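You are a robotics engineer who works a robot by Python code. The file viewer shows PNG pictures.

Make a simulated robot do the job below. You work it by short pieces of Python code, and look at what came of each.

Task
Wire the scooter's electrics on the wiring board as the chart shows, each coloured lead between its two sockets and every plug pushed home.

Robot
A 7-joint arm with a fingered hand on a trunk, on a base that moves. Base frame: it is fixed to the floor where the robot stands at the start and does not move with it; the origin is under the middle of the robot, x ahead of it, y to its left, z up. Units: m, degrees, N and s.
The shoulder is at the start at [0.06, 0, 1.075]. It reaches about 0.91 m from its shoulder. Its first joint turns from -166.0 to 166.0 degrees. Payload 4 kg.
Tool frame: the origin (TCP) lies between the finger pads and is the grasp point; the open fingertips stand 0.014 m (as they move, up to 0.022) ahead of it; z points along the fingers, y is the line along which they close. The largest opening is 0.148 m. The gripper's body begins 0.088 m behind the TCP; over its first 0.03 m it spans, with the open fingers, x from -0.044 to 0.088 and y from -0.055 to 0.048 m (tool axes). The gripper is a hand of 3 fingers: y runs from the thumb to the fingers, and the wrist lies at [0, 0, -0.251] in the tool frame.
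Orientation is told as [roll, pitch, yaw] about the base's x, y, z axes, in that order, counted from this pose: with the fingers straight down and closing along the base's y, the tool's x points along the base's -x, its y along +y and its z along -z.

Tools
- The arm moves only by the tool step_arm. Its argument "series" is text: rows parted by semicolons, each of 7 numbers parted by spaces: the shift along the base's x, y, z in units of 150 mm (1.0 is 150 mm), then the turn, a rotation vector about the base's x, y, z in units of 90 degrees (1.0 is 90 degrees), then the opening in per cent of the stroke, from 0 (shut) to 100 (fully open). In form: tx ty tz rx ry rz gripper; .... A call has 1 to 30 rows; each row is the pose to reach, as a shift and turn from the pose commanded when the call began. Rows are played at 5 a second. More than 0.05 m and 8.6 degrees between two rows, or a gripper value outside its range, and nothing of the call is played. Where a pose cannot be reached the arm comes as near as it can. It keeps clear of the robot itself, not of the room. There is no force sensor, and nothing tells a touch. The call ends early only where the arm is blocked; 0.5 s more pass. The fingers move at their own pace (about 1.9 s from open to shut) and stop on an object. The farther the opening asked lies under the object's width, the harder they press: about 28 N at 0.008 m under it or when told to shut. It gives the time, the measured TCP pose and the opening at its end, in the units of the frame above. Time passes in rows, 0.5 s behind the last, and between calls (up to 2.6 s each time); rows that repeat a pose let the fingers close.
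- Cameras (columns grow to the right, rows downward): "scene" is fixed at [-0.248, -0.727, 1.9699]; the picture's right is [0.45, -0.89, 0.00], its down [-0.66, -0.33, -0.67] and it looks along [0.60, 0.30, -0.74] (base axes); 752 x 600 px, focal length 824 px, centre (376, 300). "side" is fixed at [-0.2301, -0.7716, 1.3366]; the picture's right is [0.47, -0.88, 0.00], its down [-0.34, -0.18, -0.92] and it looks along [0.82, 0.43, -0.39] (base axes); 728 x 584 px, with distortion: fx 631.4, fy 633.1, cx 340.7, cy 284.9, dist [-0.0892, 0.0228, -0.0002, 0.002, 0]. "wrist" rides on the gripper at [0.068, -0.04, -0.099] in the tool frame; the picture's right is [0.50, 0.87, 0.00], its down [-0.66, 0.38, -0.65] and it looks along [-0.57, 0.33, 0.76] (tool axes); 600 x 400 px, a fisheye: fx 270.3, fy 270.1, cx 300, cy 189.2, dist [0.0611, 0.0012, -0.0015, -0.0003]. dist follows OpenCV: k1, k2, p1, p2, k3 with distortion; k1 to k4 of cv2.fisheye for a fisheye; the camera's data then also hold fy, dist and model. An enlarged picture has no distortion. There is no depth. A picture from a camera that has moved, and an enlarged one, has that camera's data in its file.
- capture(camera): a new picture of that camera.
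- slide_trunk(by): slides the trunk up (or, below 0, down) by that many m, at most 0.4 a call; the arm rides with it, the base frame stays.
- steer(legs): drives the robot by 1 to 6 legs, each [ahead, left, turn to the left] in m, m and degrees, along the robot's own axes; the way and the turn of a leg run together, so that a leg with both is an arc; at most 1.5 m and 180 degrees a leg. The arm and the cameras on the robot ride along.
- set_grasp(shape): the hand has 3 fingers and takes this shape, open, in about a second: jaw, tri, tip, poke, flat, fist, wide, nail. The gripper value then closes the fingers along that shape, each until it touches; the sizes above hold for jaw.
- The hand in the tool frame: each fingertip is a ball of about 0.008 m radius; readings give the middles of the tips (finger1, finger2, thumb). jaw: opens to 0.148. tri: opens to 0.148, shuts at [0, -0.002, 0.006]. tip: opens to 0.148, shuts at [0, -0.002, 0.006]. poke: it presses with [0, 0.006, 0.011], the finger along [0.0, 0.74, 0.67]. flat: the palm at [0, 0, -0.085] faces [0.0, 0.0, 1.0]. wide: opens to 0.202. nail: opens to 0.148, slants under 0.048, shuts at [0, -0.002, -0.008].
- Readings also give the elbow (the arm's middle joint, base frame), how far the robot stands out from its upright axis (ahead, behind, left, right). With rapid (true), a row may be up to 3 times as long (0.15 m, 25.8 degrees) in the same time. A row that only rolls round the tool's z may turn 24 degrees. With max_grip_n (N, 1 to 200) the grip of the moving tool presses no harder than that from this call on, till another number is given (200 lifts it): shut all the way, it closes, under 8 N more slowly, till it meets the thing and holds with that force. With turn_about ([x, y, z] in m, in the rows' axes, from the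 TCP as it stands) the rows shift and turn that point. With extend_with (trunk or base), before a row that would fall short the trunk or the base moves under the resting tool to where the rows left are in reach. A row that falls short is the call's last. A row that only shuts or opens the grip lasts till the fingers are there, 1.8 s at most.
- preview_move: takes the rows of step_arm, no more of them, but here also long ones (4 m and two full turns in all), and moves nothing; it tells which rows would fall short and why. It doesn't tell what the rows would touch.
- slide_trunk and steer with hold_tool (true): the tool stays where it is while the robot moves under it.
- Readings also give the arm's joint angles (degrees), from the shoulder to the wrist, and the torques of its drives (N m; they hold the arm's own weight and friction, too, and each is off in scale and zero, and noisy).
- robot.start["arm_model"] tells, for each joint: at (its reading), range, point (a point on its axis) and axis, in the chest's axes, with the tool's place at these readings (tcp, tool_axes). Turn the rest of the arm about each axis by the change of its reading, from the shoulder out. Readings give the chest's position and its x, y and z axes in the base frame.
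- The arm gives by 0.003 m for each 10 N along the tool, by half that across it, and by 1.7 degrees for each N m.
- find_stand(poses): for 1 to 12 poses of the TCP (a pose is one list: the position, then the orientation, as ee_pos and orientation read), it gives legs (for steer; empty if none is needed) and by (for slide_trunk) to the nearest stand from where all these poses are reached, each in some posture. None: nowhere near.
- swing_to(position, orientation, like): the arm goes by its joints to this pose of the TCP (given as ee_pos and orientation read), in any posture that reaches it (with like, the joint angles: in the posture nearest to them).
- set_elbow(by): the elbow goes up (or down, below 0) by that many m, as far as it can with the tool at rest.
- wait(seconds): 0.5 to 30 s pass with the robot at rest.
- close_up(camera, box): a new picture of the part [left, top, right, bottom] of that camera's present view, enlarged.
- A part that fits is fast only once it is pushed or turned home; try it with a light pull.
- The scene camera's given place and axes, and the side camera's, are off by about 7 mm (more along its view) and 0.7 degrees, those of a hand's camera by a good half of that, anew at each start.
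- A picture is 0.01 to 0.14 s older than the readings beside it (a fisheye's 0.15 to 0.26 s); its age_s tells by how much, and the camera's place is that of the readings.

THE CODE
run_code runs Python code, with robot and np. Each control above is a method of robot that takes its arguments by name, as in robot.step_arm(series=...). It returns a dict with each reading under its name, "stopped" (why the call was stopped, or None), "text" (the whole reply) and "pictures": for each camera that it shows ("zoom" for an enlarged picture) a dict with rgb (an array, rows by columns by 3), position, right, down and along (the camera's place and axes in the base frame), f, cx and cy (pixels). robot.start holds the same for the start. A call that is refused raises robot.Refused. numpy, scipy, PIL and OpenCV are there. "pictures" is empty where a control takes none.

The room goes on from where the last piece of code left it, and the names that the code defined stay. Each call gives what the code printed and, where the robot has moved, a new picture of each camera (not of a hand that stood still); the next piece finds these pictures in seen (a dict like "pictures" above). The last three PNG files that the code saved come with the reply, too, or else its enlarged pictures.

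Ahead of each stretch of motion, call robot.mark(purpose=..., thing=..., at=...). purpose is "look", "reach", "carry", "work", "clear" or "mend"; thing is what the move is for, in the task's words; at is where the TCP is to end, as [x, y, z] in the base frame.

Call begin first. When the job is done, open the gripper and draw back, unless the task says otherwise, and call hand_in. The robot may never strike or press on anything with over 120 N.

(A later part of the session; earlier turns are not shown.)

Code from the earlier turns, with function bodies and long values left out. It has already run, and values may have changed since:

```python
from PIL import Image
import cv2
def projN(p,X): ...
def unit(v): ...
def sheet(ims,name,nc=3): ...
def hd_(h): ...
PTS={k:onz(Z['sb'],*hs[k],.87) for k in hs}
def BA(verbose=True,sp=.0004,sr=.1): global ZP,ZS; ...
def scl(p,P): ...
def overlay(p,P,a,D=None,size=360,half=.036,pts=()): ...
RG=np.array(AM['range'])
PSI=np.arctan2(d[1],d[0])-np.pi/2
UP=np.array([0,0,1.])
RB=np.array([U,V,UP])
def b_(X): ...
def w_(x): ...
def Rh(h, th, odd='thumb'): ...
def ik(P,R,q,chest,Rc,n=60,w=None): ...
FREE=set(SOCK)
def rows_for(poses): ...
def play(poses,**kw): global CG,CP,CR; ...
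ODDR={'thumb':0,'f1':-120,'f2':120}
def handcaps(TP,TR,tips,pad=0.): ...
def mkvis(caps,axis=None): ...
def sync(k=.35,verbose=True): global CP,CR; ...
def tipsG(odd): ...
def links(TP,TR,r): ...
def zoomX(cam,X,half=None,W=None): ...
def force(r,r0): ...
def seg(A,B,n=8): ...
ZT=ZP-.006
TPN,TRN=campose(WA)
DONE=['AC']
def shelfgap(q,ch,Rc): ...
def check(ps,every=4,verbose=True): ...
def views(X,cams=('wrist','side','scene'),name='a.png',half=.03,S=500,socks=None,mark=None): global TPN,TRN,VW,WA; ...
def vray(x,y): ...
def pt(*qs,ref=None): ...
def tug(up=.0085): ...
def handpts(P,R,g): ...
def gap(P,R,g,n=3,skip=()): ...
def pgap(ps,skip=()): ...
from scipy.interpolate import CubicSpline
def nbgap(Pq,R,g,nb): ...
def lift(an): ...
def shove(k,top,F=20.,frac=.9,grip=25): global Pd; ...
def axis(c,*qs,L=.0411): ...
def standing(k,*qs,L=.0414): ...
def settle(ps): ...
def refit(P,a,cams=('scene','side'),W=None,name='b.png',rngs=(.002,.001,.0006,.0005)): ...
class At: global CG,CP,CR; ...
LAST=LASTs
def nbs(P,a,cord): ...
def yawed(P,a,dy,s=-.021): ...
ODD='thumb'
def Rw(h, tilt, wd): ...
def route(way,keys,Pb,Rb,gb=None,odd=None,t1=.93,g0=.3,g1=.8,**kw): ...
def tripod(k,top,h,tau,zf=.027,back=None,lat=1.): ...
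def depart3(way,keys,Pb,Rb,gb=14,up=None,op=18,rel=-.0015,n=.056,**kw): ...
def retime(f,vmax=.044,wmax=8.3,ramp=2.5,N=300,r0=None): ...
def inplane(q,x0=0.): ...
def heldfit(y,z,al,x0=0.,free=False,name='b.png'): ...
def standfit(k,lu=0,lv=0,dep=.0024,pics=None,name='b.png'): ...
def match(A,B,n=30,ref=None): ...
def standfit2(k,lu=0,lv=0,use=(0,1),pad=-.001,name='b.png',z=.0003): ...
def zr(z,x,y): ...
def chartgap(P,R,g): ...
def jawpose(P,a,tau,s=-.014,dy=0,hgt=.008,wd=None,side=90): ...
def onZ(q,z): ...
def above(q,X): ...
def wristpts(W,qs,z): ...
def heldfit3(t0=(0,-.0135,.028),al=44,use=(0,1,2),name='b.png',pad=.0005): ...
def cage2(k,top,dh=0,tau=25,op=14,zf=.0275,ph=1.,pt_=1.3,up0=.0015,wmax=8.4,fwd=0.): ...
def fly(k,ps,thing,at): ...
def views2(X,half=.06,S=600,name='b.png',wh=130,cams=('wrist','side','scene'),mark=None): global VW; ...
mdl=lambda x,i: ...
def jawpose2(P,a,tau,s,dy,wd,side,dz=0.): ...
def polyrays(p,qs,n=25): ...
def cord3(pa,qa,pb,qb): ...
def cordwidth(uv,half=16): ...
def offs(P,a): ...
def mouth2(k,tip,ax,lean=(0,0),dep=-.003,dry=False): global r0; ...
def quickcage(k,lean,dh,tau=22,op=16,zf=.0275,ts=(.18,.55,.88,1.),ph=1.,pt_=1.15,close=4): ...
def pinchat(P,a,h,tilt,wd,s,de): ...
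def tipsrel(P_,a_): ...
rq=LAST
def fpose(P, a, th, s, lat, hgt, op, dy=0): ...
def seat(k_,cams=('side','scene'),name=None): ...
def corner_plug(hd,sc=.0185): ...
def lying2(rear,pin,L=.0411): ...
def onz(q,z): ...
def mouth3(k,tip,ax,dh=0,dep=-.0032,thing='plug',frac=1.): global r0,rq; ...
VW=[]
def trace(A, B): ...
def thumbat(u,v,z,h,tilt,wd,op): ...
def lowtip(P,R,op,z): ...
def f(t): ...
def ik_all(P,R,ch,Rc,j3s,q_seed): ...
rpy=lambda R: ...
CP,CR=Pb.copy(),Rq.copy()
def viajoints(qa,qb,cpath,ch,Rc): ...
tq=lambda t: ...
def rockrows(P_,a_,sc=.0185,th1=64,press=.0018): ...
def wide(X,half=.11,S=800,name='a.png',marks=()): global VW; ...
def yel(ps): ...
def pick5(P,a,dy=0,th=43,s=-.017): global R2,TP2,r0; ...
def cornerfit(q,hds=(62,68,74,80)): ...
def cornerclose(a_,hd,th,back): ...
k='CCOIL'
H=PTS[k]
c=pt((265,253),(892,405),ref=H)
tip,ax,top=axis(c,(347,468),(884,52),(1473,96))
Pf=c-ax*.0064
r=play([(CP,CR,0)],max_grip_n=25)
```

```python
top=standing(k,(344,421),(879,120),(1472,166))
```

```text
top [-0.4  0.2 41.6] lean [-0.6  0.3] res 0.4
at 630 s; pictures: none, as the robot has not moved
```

```python
top2=standing(k,(879,120),(1472,166))
for q in [(344,421),(879,120),(1472,166)]:
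    o,d=vray(*q); print(np.round(b_(o+d*((top-o)@d)-top)*1000,2))
```

```text
top [-0.6  0.1 41.7] lean [-0.8  0.1] res 0.3
[0.11 0.   0.02]
[0.07 0.05 0.22]
[-0.18 -0.06 -0.16]
at 630 s; pictures: none, as the robot has not moved
```

```python
r=shove(k,top,F=25,frac=.7)
```

```text
lean [-0.6  0.3] depth 2.1
[('bCDI', 6), ('cdi', 11), ('plugCPOWER', 19)]
push F [-2.8  0.8 18.3] gone down 21.3 lag [-0.6  0.1  7.6] tips [[8.4, 5.9, 4.3], [-6.6, 7.2, 4.1], [-0.1, -12.6, 3.7]]
at 632 s; pictures: scene, wrist, side, b.png
```

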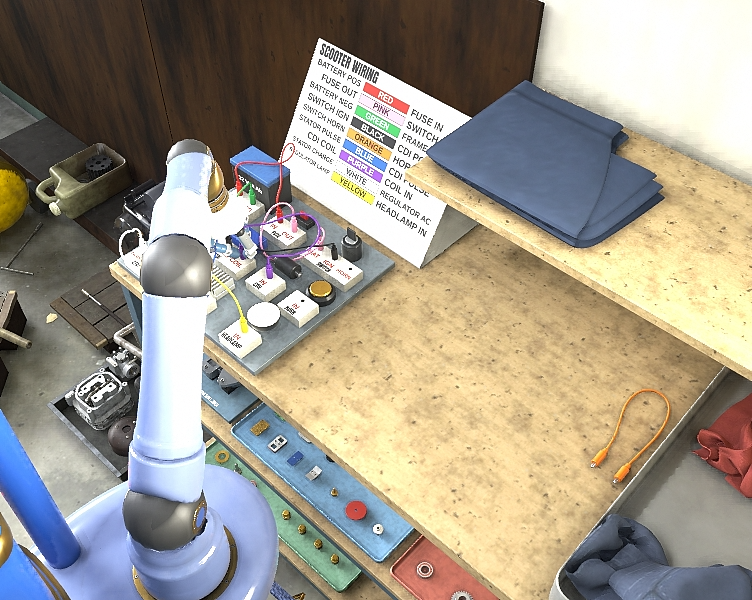

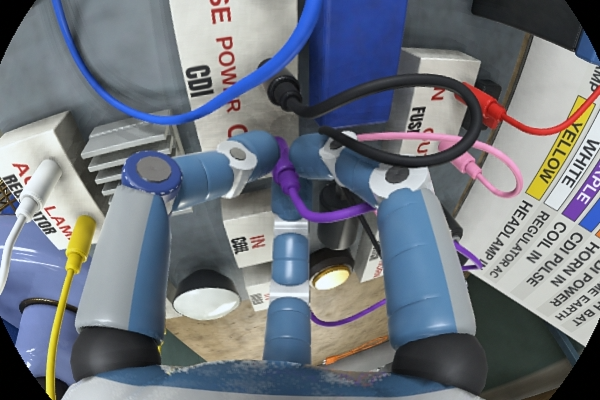

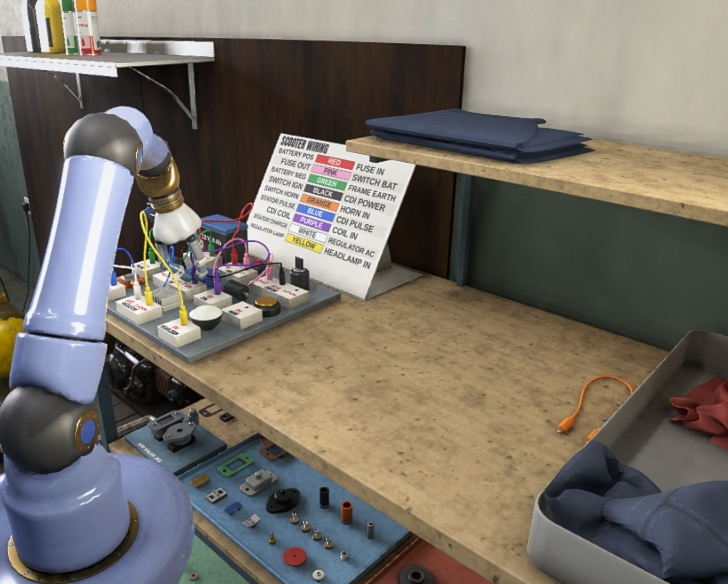

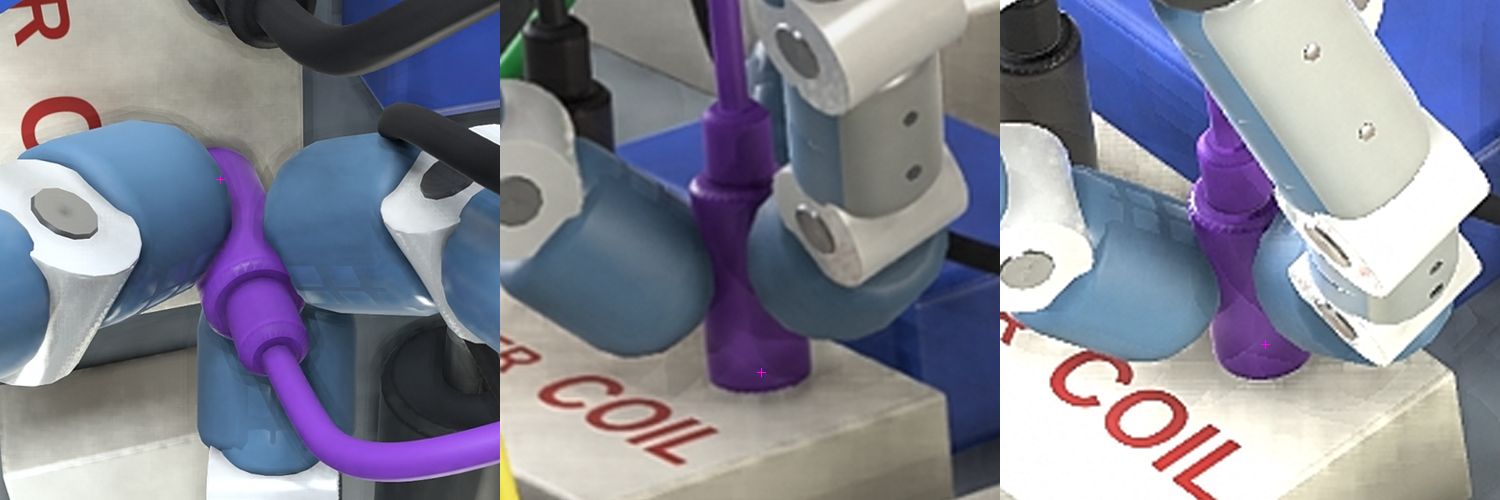

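```python
tug(.0076+.0020)
ims=seat(k); sheet(ims,'b.png',2)
```

```text
pull F [-2.   1.5 -0.7] rose 0.9 lag [-0.8  0.4 -1.1]
CCOIL lean [-0.4  0.8] front [-0.01 -0.03 -0.67] 0.15 152
at 633 s; pictures: scene, wrist, side, b.png
```

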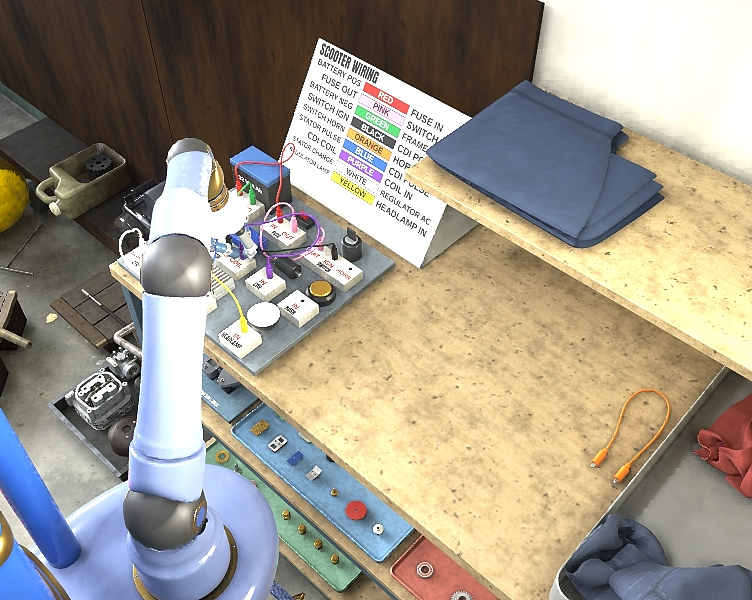

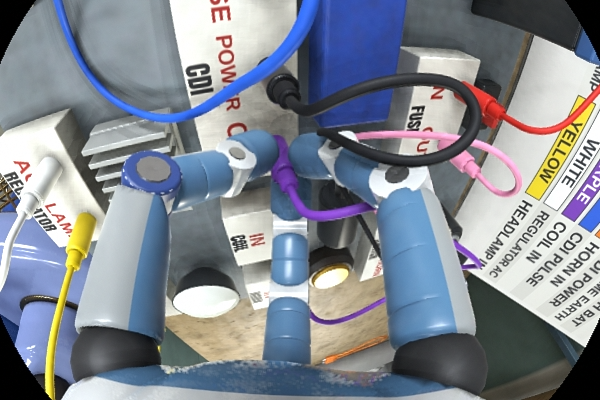

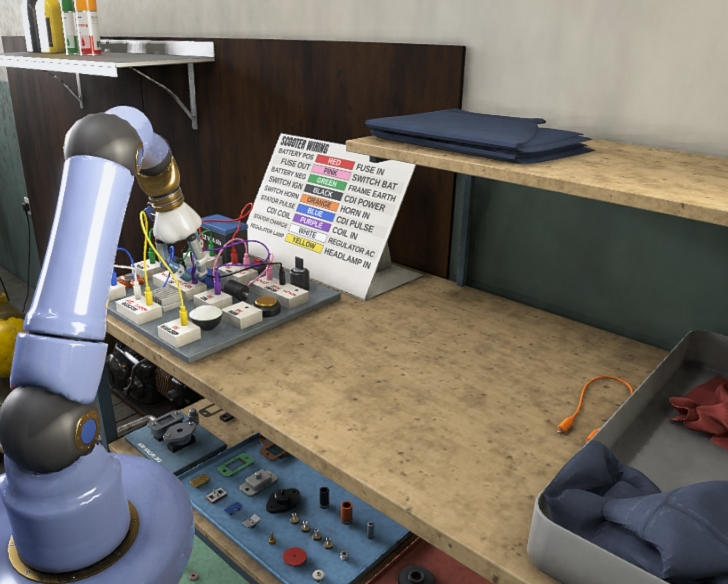

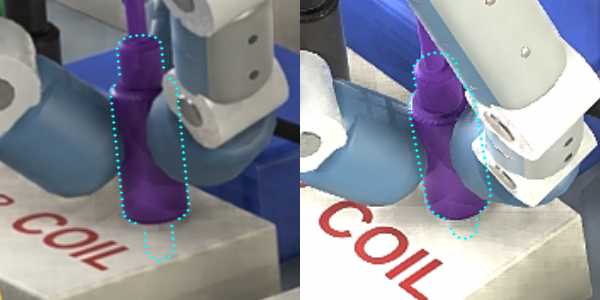

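```python
print(ODDR,RG)
wide(w_([.79,-.56,ZP]),half=.13,S=800)
```

```text
{'thumb': 0, 'f1': -120, 'f2': 120} [[-164.  164.]
 [ -84.  118.]
 [-147.  147.]
 [   2.  147.]
 [-164.  164.]
 [-115.  115.]
 [-172.  172.]]
at 633 s; pictures: a.png
```

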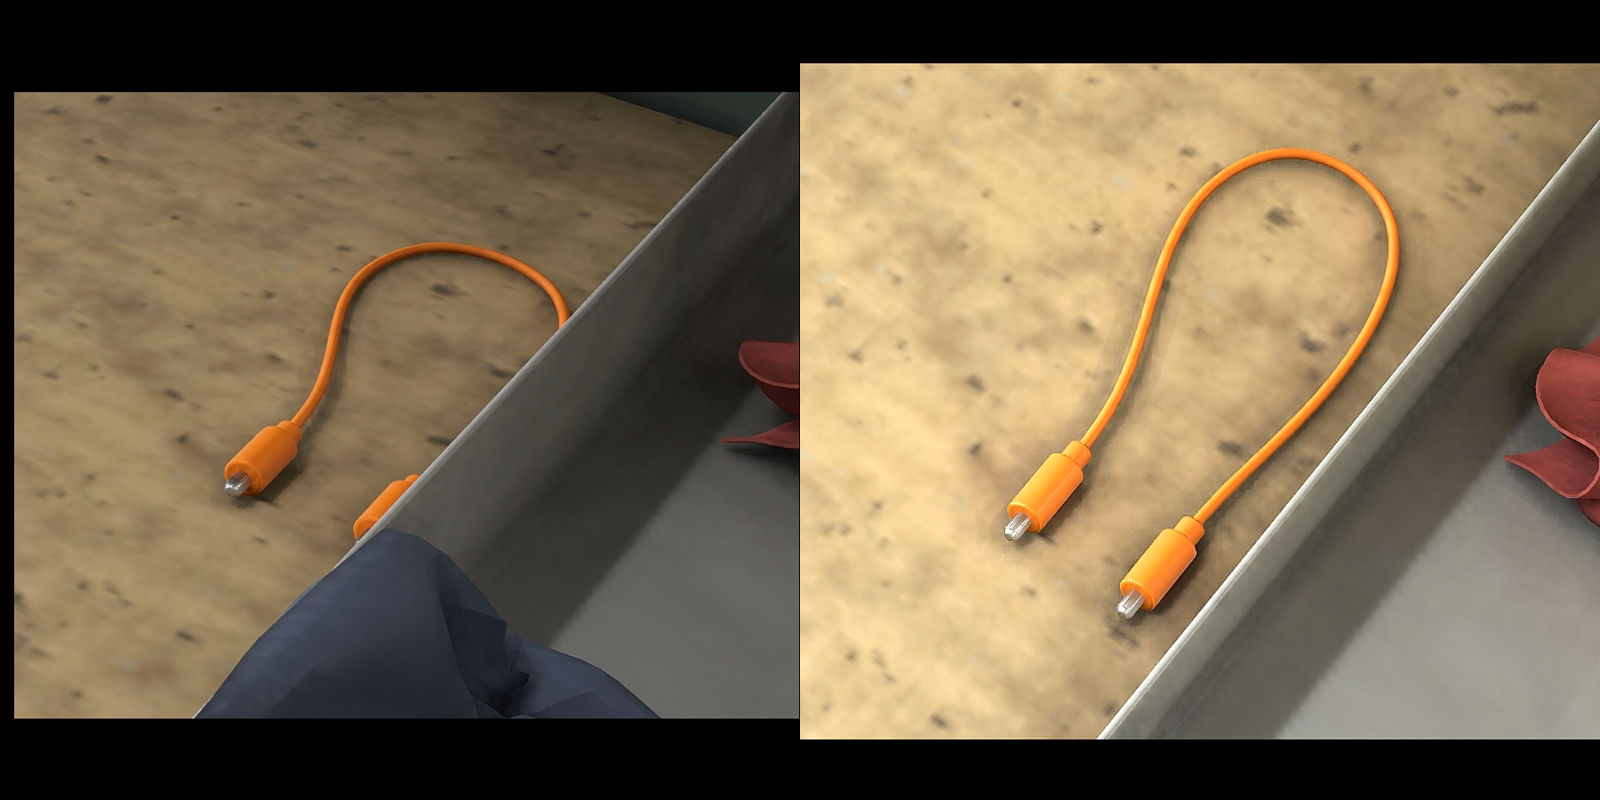

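```python
O1,ao1=refit(w_([.713,-.542,ZP]),hd_(np.radians(181)+PSI))
O2=w_([.7135,-.5835,ZP]); ao2=hd_(np.radians(180)+PSI)
print(np.round(b_(onz((1133,601),ZP)),4) if False else '')
def jaw3(P,a,tau,s=-.016,z=.0083,y=-.003):
    # one finger on the plug's right-hand side as seen along the pin; the wrist leans by tau towards the pin
    hd=np.degrees(np.arctan2(a[1],a[0])-PSI); R=Rw(hd+30,tau,hd); Gm=Rw(hd-90,tau,hd)
    M=P+a*s; T=M-Gm@np.array([0,y,.0055]); T[2]=0
    L=links(T,R,.0185)[:,0]; T[2]=ZT+z-L[:,2].min(); return T,R
nb=nbs(O2,ao2,(.80,-.582))
ch=np.array(LAST['chest position']); Rc_=np.array(LAST['chest axes']).T
for tau in (6,8,10,12):
    T,R=jaw3(O1,unit(ao1*[1,1,0]),tau); q,e,el=ik(T,R,np.array([40,30,0,70,0,70,-50.]),ch,Rc_,100)
    print(tau,np.round(b_(T),4),np.round(q),round(e,4),round(shelfgap(q,ch,Rc_),3),round(shelfgap(ik(T+UP*.015,R,q,ch,Rc_)[0],ch,Rc_),3),gap(T,R,20,n=1),nbgap(T,R,20,nb))
    print('  ',np.round((links(T,R,.0185)[:,0]-O1)@RB.T*1000,1).tolist())
```

```text
front(b) [ 0.713  -0.5426  0.8255] hd 180.8 pitch -0.5 0.11 209

6 [ 0.7285 -0.5454  0.8352] [ 38.  69.   5.  12.  -1.  93. -67.] 0.0023 0.013 0.008 [('tray', 16)] ([11.9, 14.5, 16.1], -0.1)
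   [[15.8, 15.7, 3.8], [32.2, -11.8, 5.4], [0.3, -12.2, 2.1]]
8 [ 0.7283 -0.5454  0.8357] [ 39.  63.   6.  25.  -0.  86. -67.] 0.0001 0.018 0.011 [('tray', 16)] ([11.9, 15.1, 16.8], -0.2)
   [[15.9, 15.7, 4.3], [32.1, -11.8, 6.6], [0.4, -12.2, 2.1]]
10 [ 0.7281 -0.5454  0.8362] [ 40.  59.   6.  33.   1.  80. -68.] 0.0 0.026 0.019 [('tray', 16)] ([11.8, 15.7, 17.7], -0.3)
   [[15.9, 15.7, 4.9], [32.0, -11.8, 7.7], [0.5, -12.2, 2.1]]
12 [ 0.7279 -0.5454  0.8367] [ 41.  56.   7.  39.   2.  76. -68.] 0.0001 0.034 0.028 [('tray', 16)] ([11.8, 16.3, 18.5], -0.5)
   [[15.9, 15.7, 5.4], [31.9, -11.8, 8.8], [0.6, -12.2, 2.1]]
at 633 s; pictures: b.png
```

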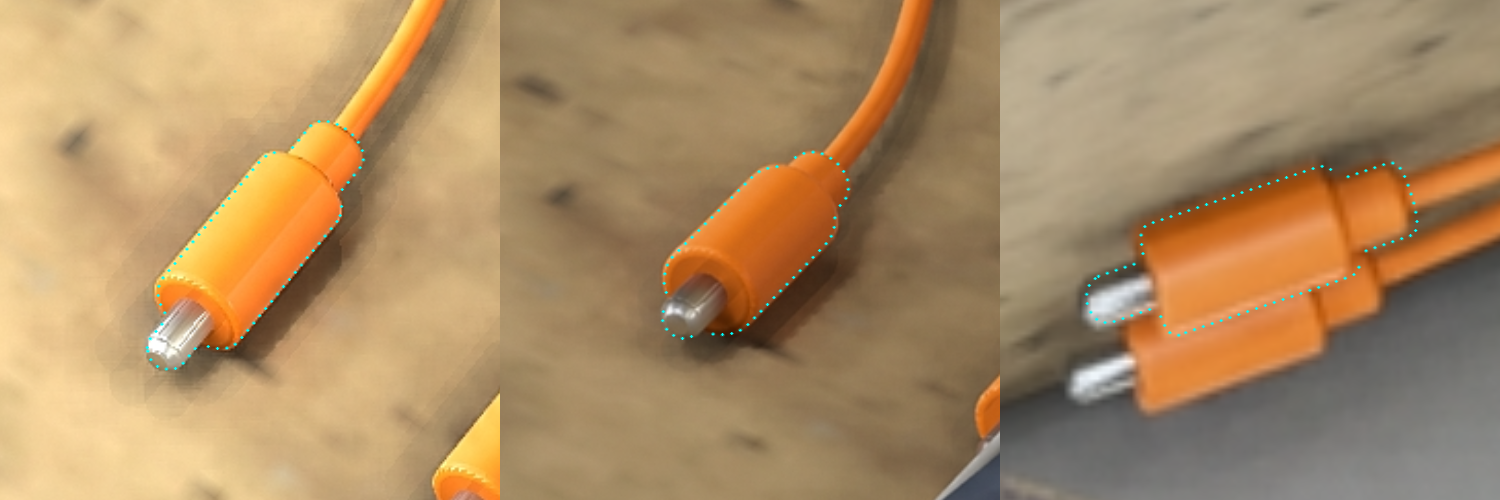

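```python
wide(w_([.66,.12,.94]),half=.11,S=800)
ao1=unit(ao1*[1,1,0]); O1[2]=ZP
TJ,RJ=jaw3(O1,ao1,10,s=-.0135,y=-.0035)
P0=CP-UP*.0008; pre=[(P0,CR,8),(P0+UP*.004,CR,12),(P0+UP*.016,CR,14),(P0+UP*.040,CR,14)]
way=[(.617,.183,.975),(.605,.12,1.025),(.59,-.05,1.02),(.60,-.28,.945),(.665,-.47,.878),(.712,-.533,.857)]
with At(*pre[-1]):
    rt=route(way,[(.15,150,12,160),(.55,185,10,175)],TJ+UP*.013,RJ,gb=22,t1=.9,g0=.5,g1=.85,r0=.8)
ps=settle(pre+rt); check(ps,every=3); pgap(ps); print(yel(ps))
pv=robot.preview_move(series=rows_for(ps[-30:])); print(pv['text'][:600])
```

```text
2 [-29  29  22  79 -25  66  87] [0.622 0.187 0.897] 0.285
   5 [-29  29  23  62 -23  85  81] [0.615 0.175 0.988] 0.271
   8 [-15  14  23  75 -15  85  64] [0.598 0.059 1.035] 0.186
   11 [ 1  2 17 93 -6 76 30] [ 0.589 -0.069  1.015] 0.132
   14 [ 12   0   7 101   0  69  -8] [ 0.59  -0.193  0.977] 0.133
   17 [ 21   9  -1  99   4  63 -41] [ 0.607 -0.314  0.932] 0.123
   20 [ 31  25  -3  83   8  64 -66] [ 0.645 -0.431  0.891] 0.094
   23 [ 37  49  -3  47   9  76 -71] [ 0.708 -0.528  0.859] 0.037
   26 [ 37  58  -3  31   9  82 -70] [ 0.726 -0.546  0.849] 0.023
rows 27 ik err 0.0002 shelf gap 0.023 joint margin 26 lowest [43, 46, 58, 82, 109, 149, 176, 191, 196, 193, 187, 177, 165, 152, 138, 124, 109, 94, 79, 65, 52, 40, 29, 20, 13, 11, 10]
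least gap ('bCDI', 6) at row 0 of 27 [6, 10, 19, 25, 45, 87, 111, 123, 135, 141, 147, 153, 161, 176, 193, 214, 238, 254, 214, 176, 135, 95, 58, 33, 19, 15, 15]
[52, 53, 51, 51, 59, 74, 55, 44, 61, 96, 107, 131, 164, 203, 233, 264, 300, 339, 380, 422, 464, 504, 542, 570, 586, 591, 591]
every row is in reach
fingertips at the last pose, as now bent (base frame): [[0.551, -0.716, 0.846], [0.556, -0.731, 0.848], [0.536, -0.728, 0.844]]
at 633 s; pictures: scene, wrist, side, a.png
```

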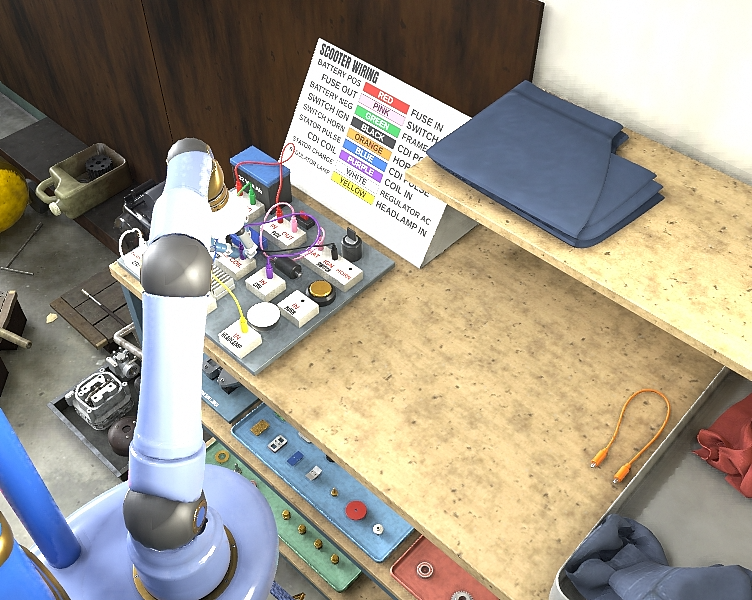

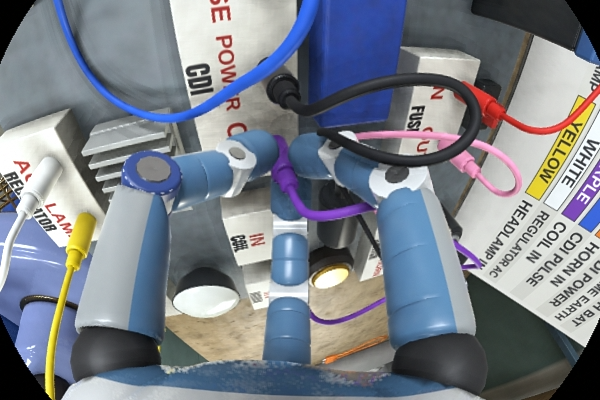

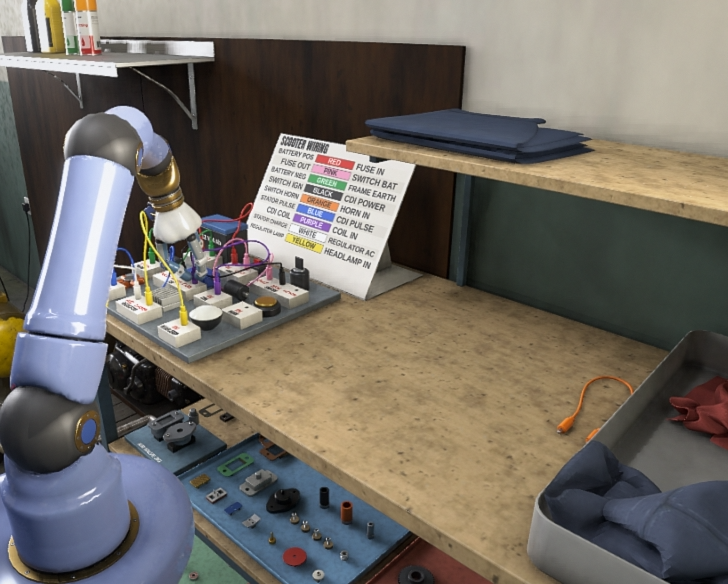

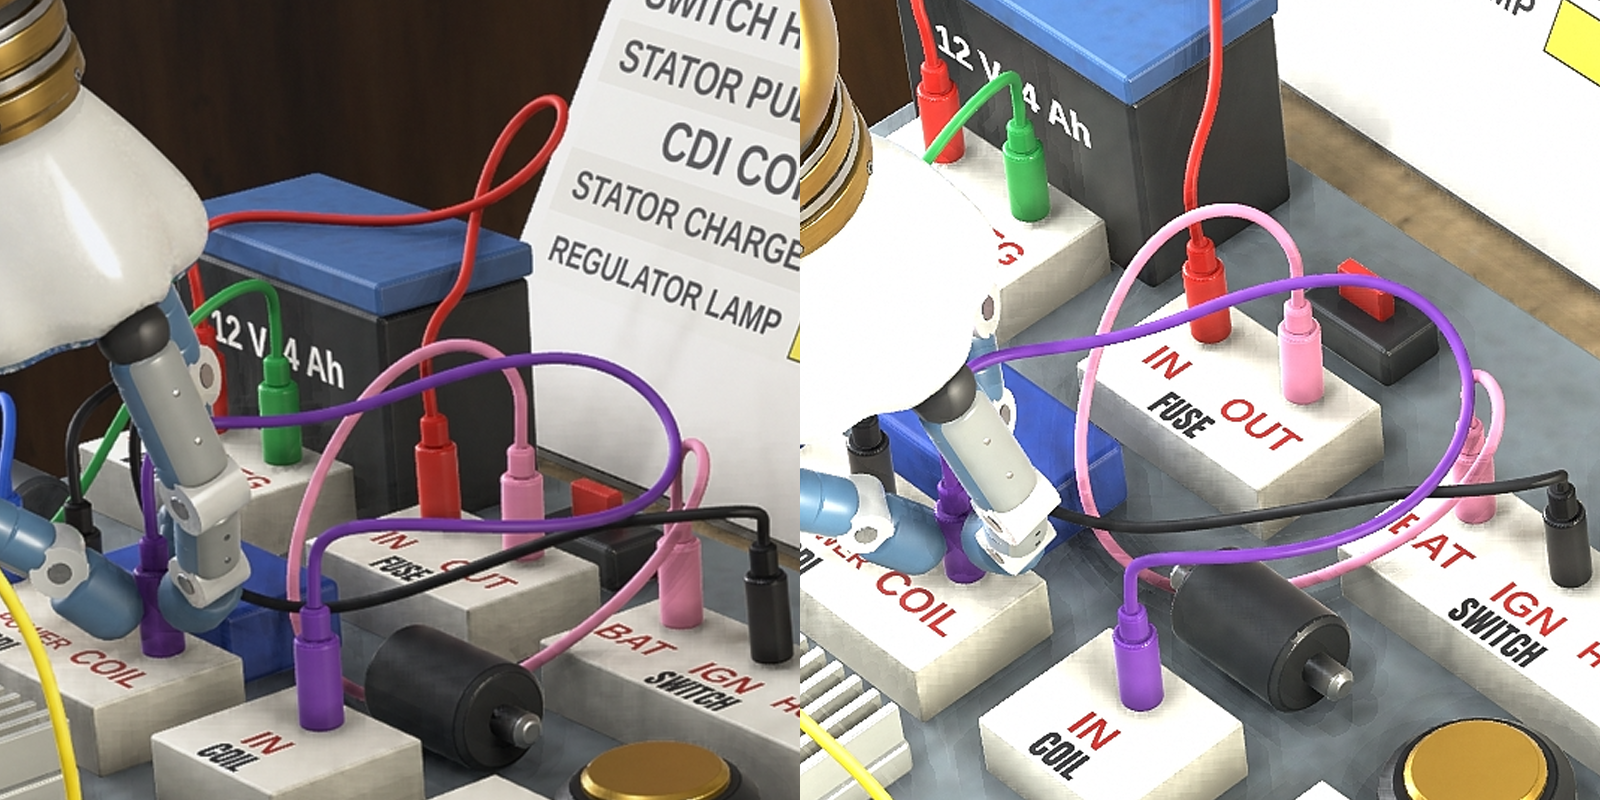

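```python
ims=[]
for k_ in ['FIN','FOUT','SBAT','SIGN','COILIN','BNEG']:
    seat(k_)
    p=zoomX('side',PTS[k_]+UP*.004,half=61); q=projN(p,PTS[k_]+UP*.004)[0]; sc=scl(p,PTS[k_]); h=.014*sc; S=500; kk=S/(2*h)
    M=np.array([[kk,0,-(q[0]-h)*kk+.5*kk-.5],[0,kk,-(q[1]-h)*kk+.5*kk-.5]]); ims.append(cv2.warpAffine(p['rgb'],M,(S,S),flags=cv2.INTER_CUBIC))
sheet(ims,'a.png',3)
```

```text
FIN lean [0.6 2.6] front [-0.   -0.04 -0.04] 0.13 188
FOUT lean [1.6 0.6] front [-0.02 -0.54  0.77] 0.11 187
SBAT lean [-0.2 -0.1] front [ 0.   -0.07 -0.32] 0.16 180
SIGN lean [-3.1  0.6] front [-0.47 -0.01  0.78] 0.09 194
COILIN lean [1.2 0.7] front [-0.31 -0.65 -0.11] 0.03 189
BNEG lean [0.6 0.8] front [-0.01 -0.42 -0.32] 0.17 201
at 633 s; pictures: a.png
```

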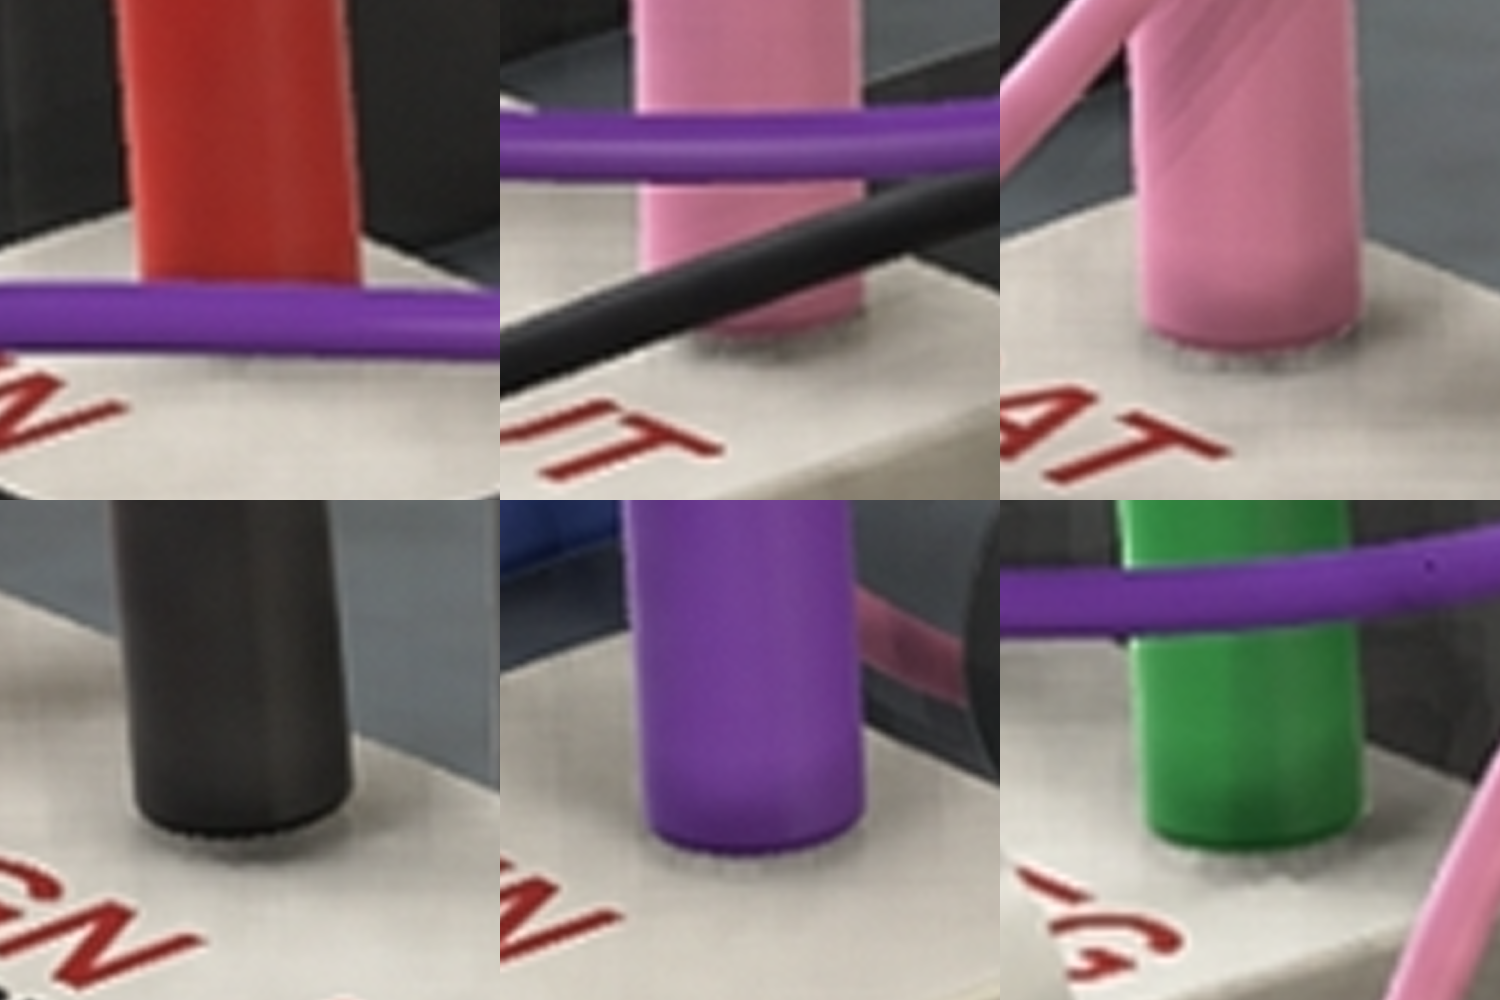

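```python
wide(w_([.66,.12,.94]),half=.11,S=800,name='c.png')
PU=trace([(250,422),(330,415),(420,385),(520,358),(600,365),(660,410),(672,465),(630,505),(540,523),(430,525),(345,528)],[(985,365),(1060,350),(1150,325),(1250,295),(1340,280),(1410,300),(1460,360),(1462,430),(1420,490),(1330,540),(1230,555),(1150,558)])
print()
PK=trace([(520,430),(510,375),(460,343),(400,360),(345,420),(310,490),(293,570)],[(1297,290),(1285,245),(1235,210),(1175,225),(1125,285),(1092,380),(1082,480),(1100,545)])
for k_ in ('FOUT','SIGN'):
    for h in (120,130,140,150,165,180):
        R=Rh(h,0); T=PTS[k_]+UP*.0255
        D0_=list(DONE); DONE.remove(k_)
        print(k_,h,gap(T,R,14,n=3),gap(T,R,4,n=2)); DONE[:]=D0_
```

```text
[0.656 0.187 0.918] 0.1 0.05
[0.677 0.178 0.917] 0.1 0.14
[0.696 0.16  0.926] 0.1 0.24
[0.718 0.141 0.933] 0.0 0.35
[0.733 0.123 0.932] 0.1 0.44
[0.738 0.103 0.922] 0.0 0.52
[0.729 0.087 0.911] 0.0 0.6
[0.703 0.075 0.909] 0.1 0.68
[0.669 0.073 0.914] 0.0 0.79
[0.642 0.085 0.918] 0.0 0.9
[0.626 0.101 0.917] 0.0 0.99

[0.739 0.17  0.898] 0.1 0.0
[0.738 0.172 0.915] 0.0 0.09
[0.733 0.188 0.923] 0.1 0.22
[0.718 0.199 0.918] 0.1 0.34
[0.698 0.201 0.904] 0.0 0.5
[0.679 0.193 0.889] 0.0 0.67
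[0.633 0.137 0.893] 0.1 1.0
FOUT 120 [('plugFIN', 4), ('bFUSE', 12), ('fusered', 20)] [('plugFIN', 6), ('bFUSE', 12)]
FOUT 130 [('plugFIN', 9), ('bFUSE', 12), ('fusered', 18)] [('plugFIN', 10), ('bFUSE', 12)]
FOUT 140 [('bFUSE', 12), ('plugFIN', 15), ('plugSBAT', 18)] [('bFUSE', 12), ('plugFIN', 14)]
FOUT 150 [('bFUSE', 12), ('plugSBAT', 16), ('fusered', 20)] [('bFUSE', 12), ('plugFIN', 19)]
FOUT 165 [('bFUSE', 12), ('plugFIN', 13), ('plugSBAT', 19)] [('bFUSE', 12), ('plugFIN', 12)]
FOUT 180 [('plugFIN', 4), ('bFUSE', 12), ('fusered', 26)] [('plugFIN', 4), ('bFUSE', 12)]
SIGN 120 [('key', -11), ('keybody', -3), ('plugSBAT', 4)] [('key', -11), ('keybody', 1)]
SIGN 130 [('key', -11), ('keybody', -2), ('plugSBAT', 9)] [('key', -9), ('keybody', 1)]
SIGN 140 [('key', -7), ('keybody', -1), ('bSW', 12)] [('key', -6), ('keybody', 2)]
SIGN 150 [('key', 0), ('keybody', 1), ('bSW', 12)] [('key', 0), ('keybody', 3)]
SIGN 165 [('keybody', 5), ('key', 10), ('bSW', 12)] [('keybody', 7), ('key', 9)]
SIGN 180 [('plugSBAT', 4), ('keybody', 11), ('bSW', 12)] [('plugSBAT', 4), ('keybody', 11)]
at 633 s; pictures: c.png
```

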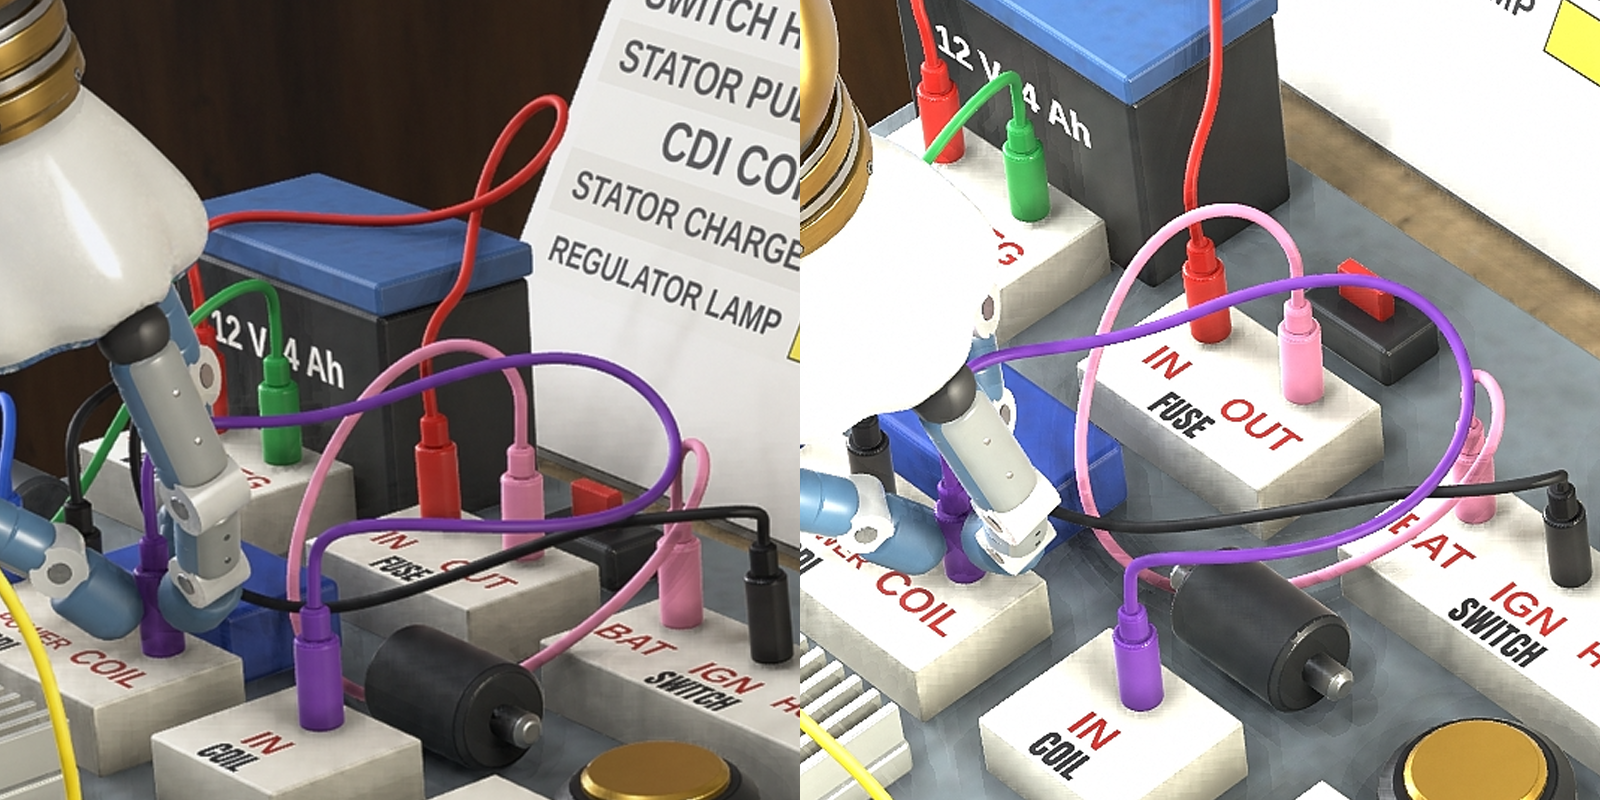

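```python
def cordgap(ps,C):
    s=np.r_[0,np.cumsum(np.linalg.norm(np.diff(C,axis=0),axis=1))]; Cc_=CubicSpline(s,C)(np.linspace(0,s[-1],80))@RB.T; out=[]
    for p in ps:
        X,r=handpts(*p); out.append(int(1000*((np.linalg.norm(X[:,None]-Cc_[None],axis=2).min(1)-r).min()-.0018)))
    return out
k2='FOUT'; H2=PTS[k2]; R5=Rh(166,3); T5=H2+UP*.0205-R5@np.array([0,0,.0055])
P0=CP-UP*.0008; pre=[(P0,CR,8),(P0+UP*.004,CR,12),(P0+UP*.016,CR,14),(P0+UP*.040,CR,14)]
way=[(.630,.186,.955),(.68,.178,.975),(.728,.171,.958),(.738,.170,.925)]
with At(*pre[-1]):
    rt=route(way,[],T5,R5,gb=17,t1=.7,r0=.8,vmax=.032)
ps=settle(pre+rt); check(ps,every=3); DONE.remove(k2); pgap(ps); DONE.append(k2); print(cordgap(ps,PU),cordgap(ps,PK[:6]),sep='\n')
```

```text
2 [-29  29  22  79 -25  66  87] [0.622 0.187 0.897] 0.285
   5 [-27  38  25  52 -20  89  69] [0.641 0.184 0.965] 0.246
   8 [-25  55  27  23 -20 104  51] [0.728 0.171 0.957] 0.182
   11 [-27  66  26  11 -22 105  47] [0.738 0.17  0.888] 0.181
   13 [-27  66  26  11 -22 104  47] [0.738 0.17  0.883] 0.182
rows 14 ik err 0.0367 shelf gap 0.176 joint margin 4 lowest [43, 46, 58, 82, 101, 128, 139, 137, 122, 92, 67, 53, 48, 48]
least gap ('bCDI', 6) at row 0 of 14 [6, 10, 19, 25, 39, 64, 81, 70, 54, 29, 15, 13, 12, 11]
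[8, 8, 7, 8, 16, 33, 38, 26, 16, 7, 5, 0, 0, 0]
[21, 21, 26, 39, 51, 60, 51, 36, 19, 6, 9, 9, 8, 8]
at 633 s; pictures: none, as the robot has not moved
```

```python
R5=Rw(166,11,200); T5=H2+UP*.020-R5@np.array([0,0,.0055])
way=[(.629,.186,.955),(.675,.178,.972),(.722,.169,.955),(.7345,.169,.922)]
with At(*pre[-1]):
    rt=route(way,[],T5,R5,gb=17,t1=.7,r0=.8,vmax=.032)
ps=settle(pre+rt); check(ps,every=3); DONE.remove(k2); pgap(ps); print(gap(T5-UP*.002,R5,4)); DONE.append(k2); print(cordgap(ps,PU),cordgap(ps,PK[:6]),chartgap(T5,R5,17),sep='\n')
print(nbgap(T5,R5,17,[(seg(H2,H2+UP*.027),.006),(seg(H2+UP*.027,H2+UP*.036),.004)]))
print([nbgap(*p,[(seg(H2,H2+UP*.027),.006),(seg(H2+UP*.027,H2+UP*.036),.004)])[0] for p in ps[-6:]])
print(robot.preview_move(series=rows_for(ps))['text'][:300])
```

```text
2 [-29  29  22  79 -25  66  87] [0.622 0.187 0.897] 0.285
   5 [-26  31  25  64 -21  78  71] [0.64  0.184 0.964] 0.26
   8 [-24  47  25  37 -22  88  53] [0.723 0.169 0.954] 0.193
   11 [-21  48  25  47 -22  77  54] [0.737 0.17  0.888] 0.184
   13 [-21  48  25  48 -22  76  54] [0.737 0.17  0.883] 0.183
rows 14 ik err 0.0001 shelf gap 0.183 joint margin 27 lowest [43, 46, 58, 82, 101, 125, 133, 131, 115, 87, 64, 49, 45, 45]
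least gap ('bCDI', 6) at row 0 of 14 [6, 10, 19, 25, 39, 61, 76, 71, 54, 30, 16, 12, 9, 8]
[('bFUSE', 8), ('plugFIN', 10), ('plugSBAT', 19)]
[8, 8, 7, 8, 17, 35, 35, 23, 10, 0, -4, -9, -10, -10]
[21, 21, 26, 39, 52, 62, 52, 37, 19, 3, 9, 8, 7, 7]
107
([6.3, 8.7], 46.5)
[[52.6, 46.2], [25.3, 20.5], [8.4, 8.5], [6.2, 8.2], [6.3, 8.7], [6.3, 8.7]]
every row is in reach
fingertips at the last pose, as now bent (base frame): [[0.764, -0.035, 0.881], [0.757, -0.05, 0.88], [0.745, -0.033, 0.878]]
at 633 s; pictures: scene, wrist, side
```

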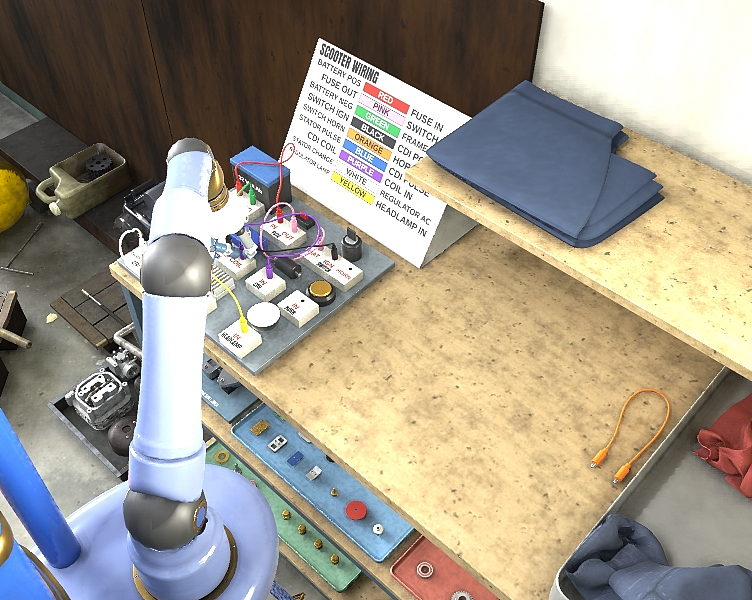

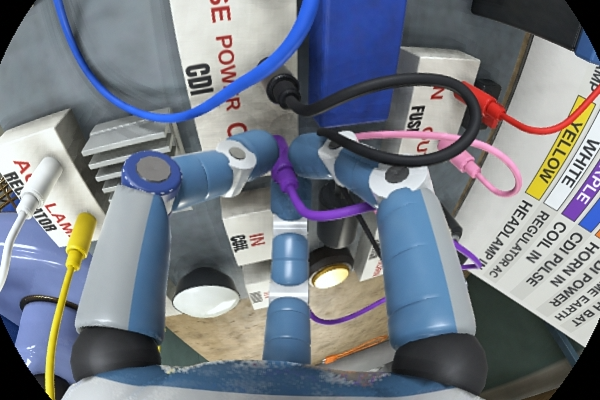

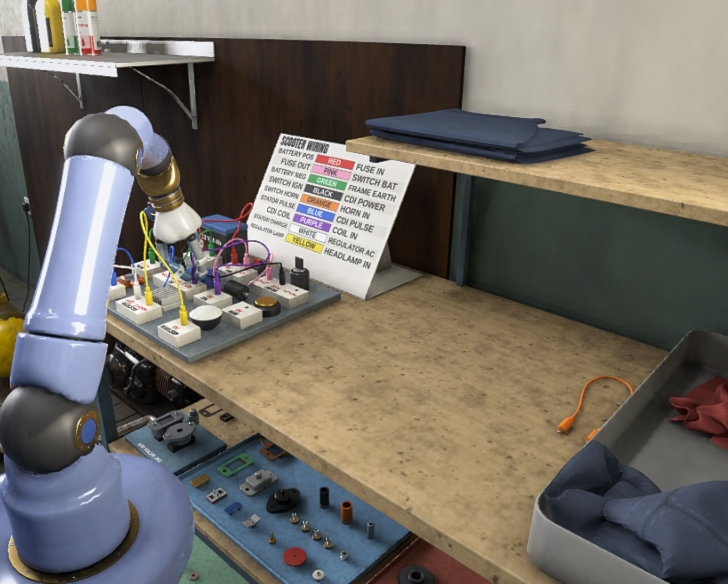

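```python
robot.mark(purpose='clear',thing='purple plug in CDI COIL',at=ps[4][0].tolist())
r=play(ps[:5]); DONE.append(k); FREE.remove(k)
robot.mark(purpose='reach',thing='pink plug in FUSE OUT, which stands 1 mm proud',at=T5.tolist())
r=play(ps[5:]); W=sync(); print(tipsG(ODD))
k=k2; H=H2
views(H+UP*.02,half=.034,S=600,mark=H)
for k_ in ('CCOIL','SIGN','CPOWER'): seat(k_)
```

```text
err mm [-0.9 -0.9  0.4] deg [-0.23  0.05 -0.02]
[[18.2, 10.4, 6.1], [-17.6, 9.6, 6.0], [0.1, -20.8, 5.7]]
CCOIL lean [3.4 3.2] front [ 0.01 -0.34 -0.72] 0.11 121
SIGN lean [-3.6 -0.1] front [-0.43  0.01  0.86] 0.11 192
CPOWER lean [1.6 0.9] front [ 0.24 -0.01 -0.55] 0.11 112
at 636 s; pictures: scene, wrist, side, a.png
```

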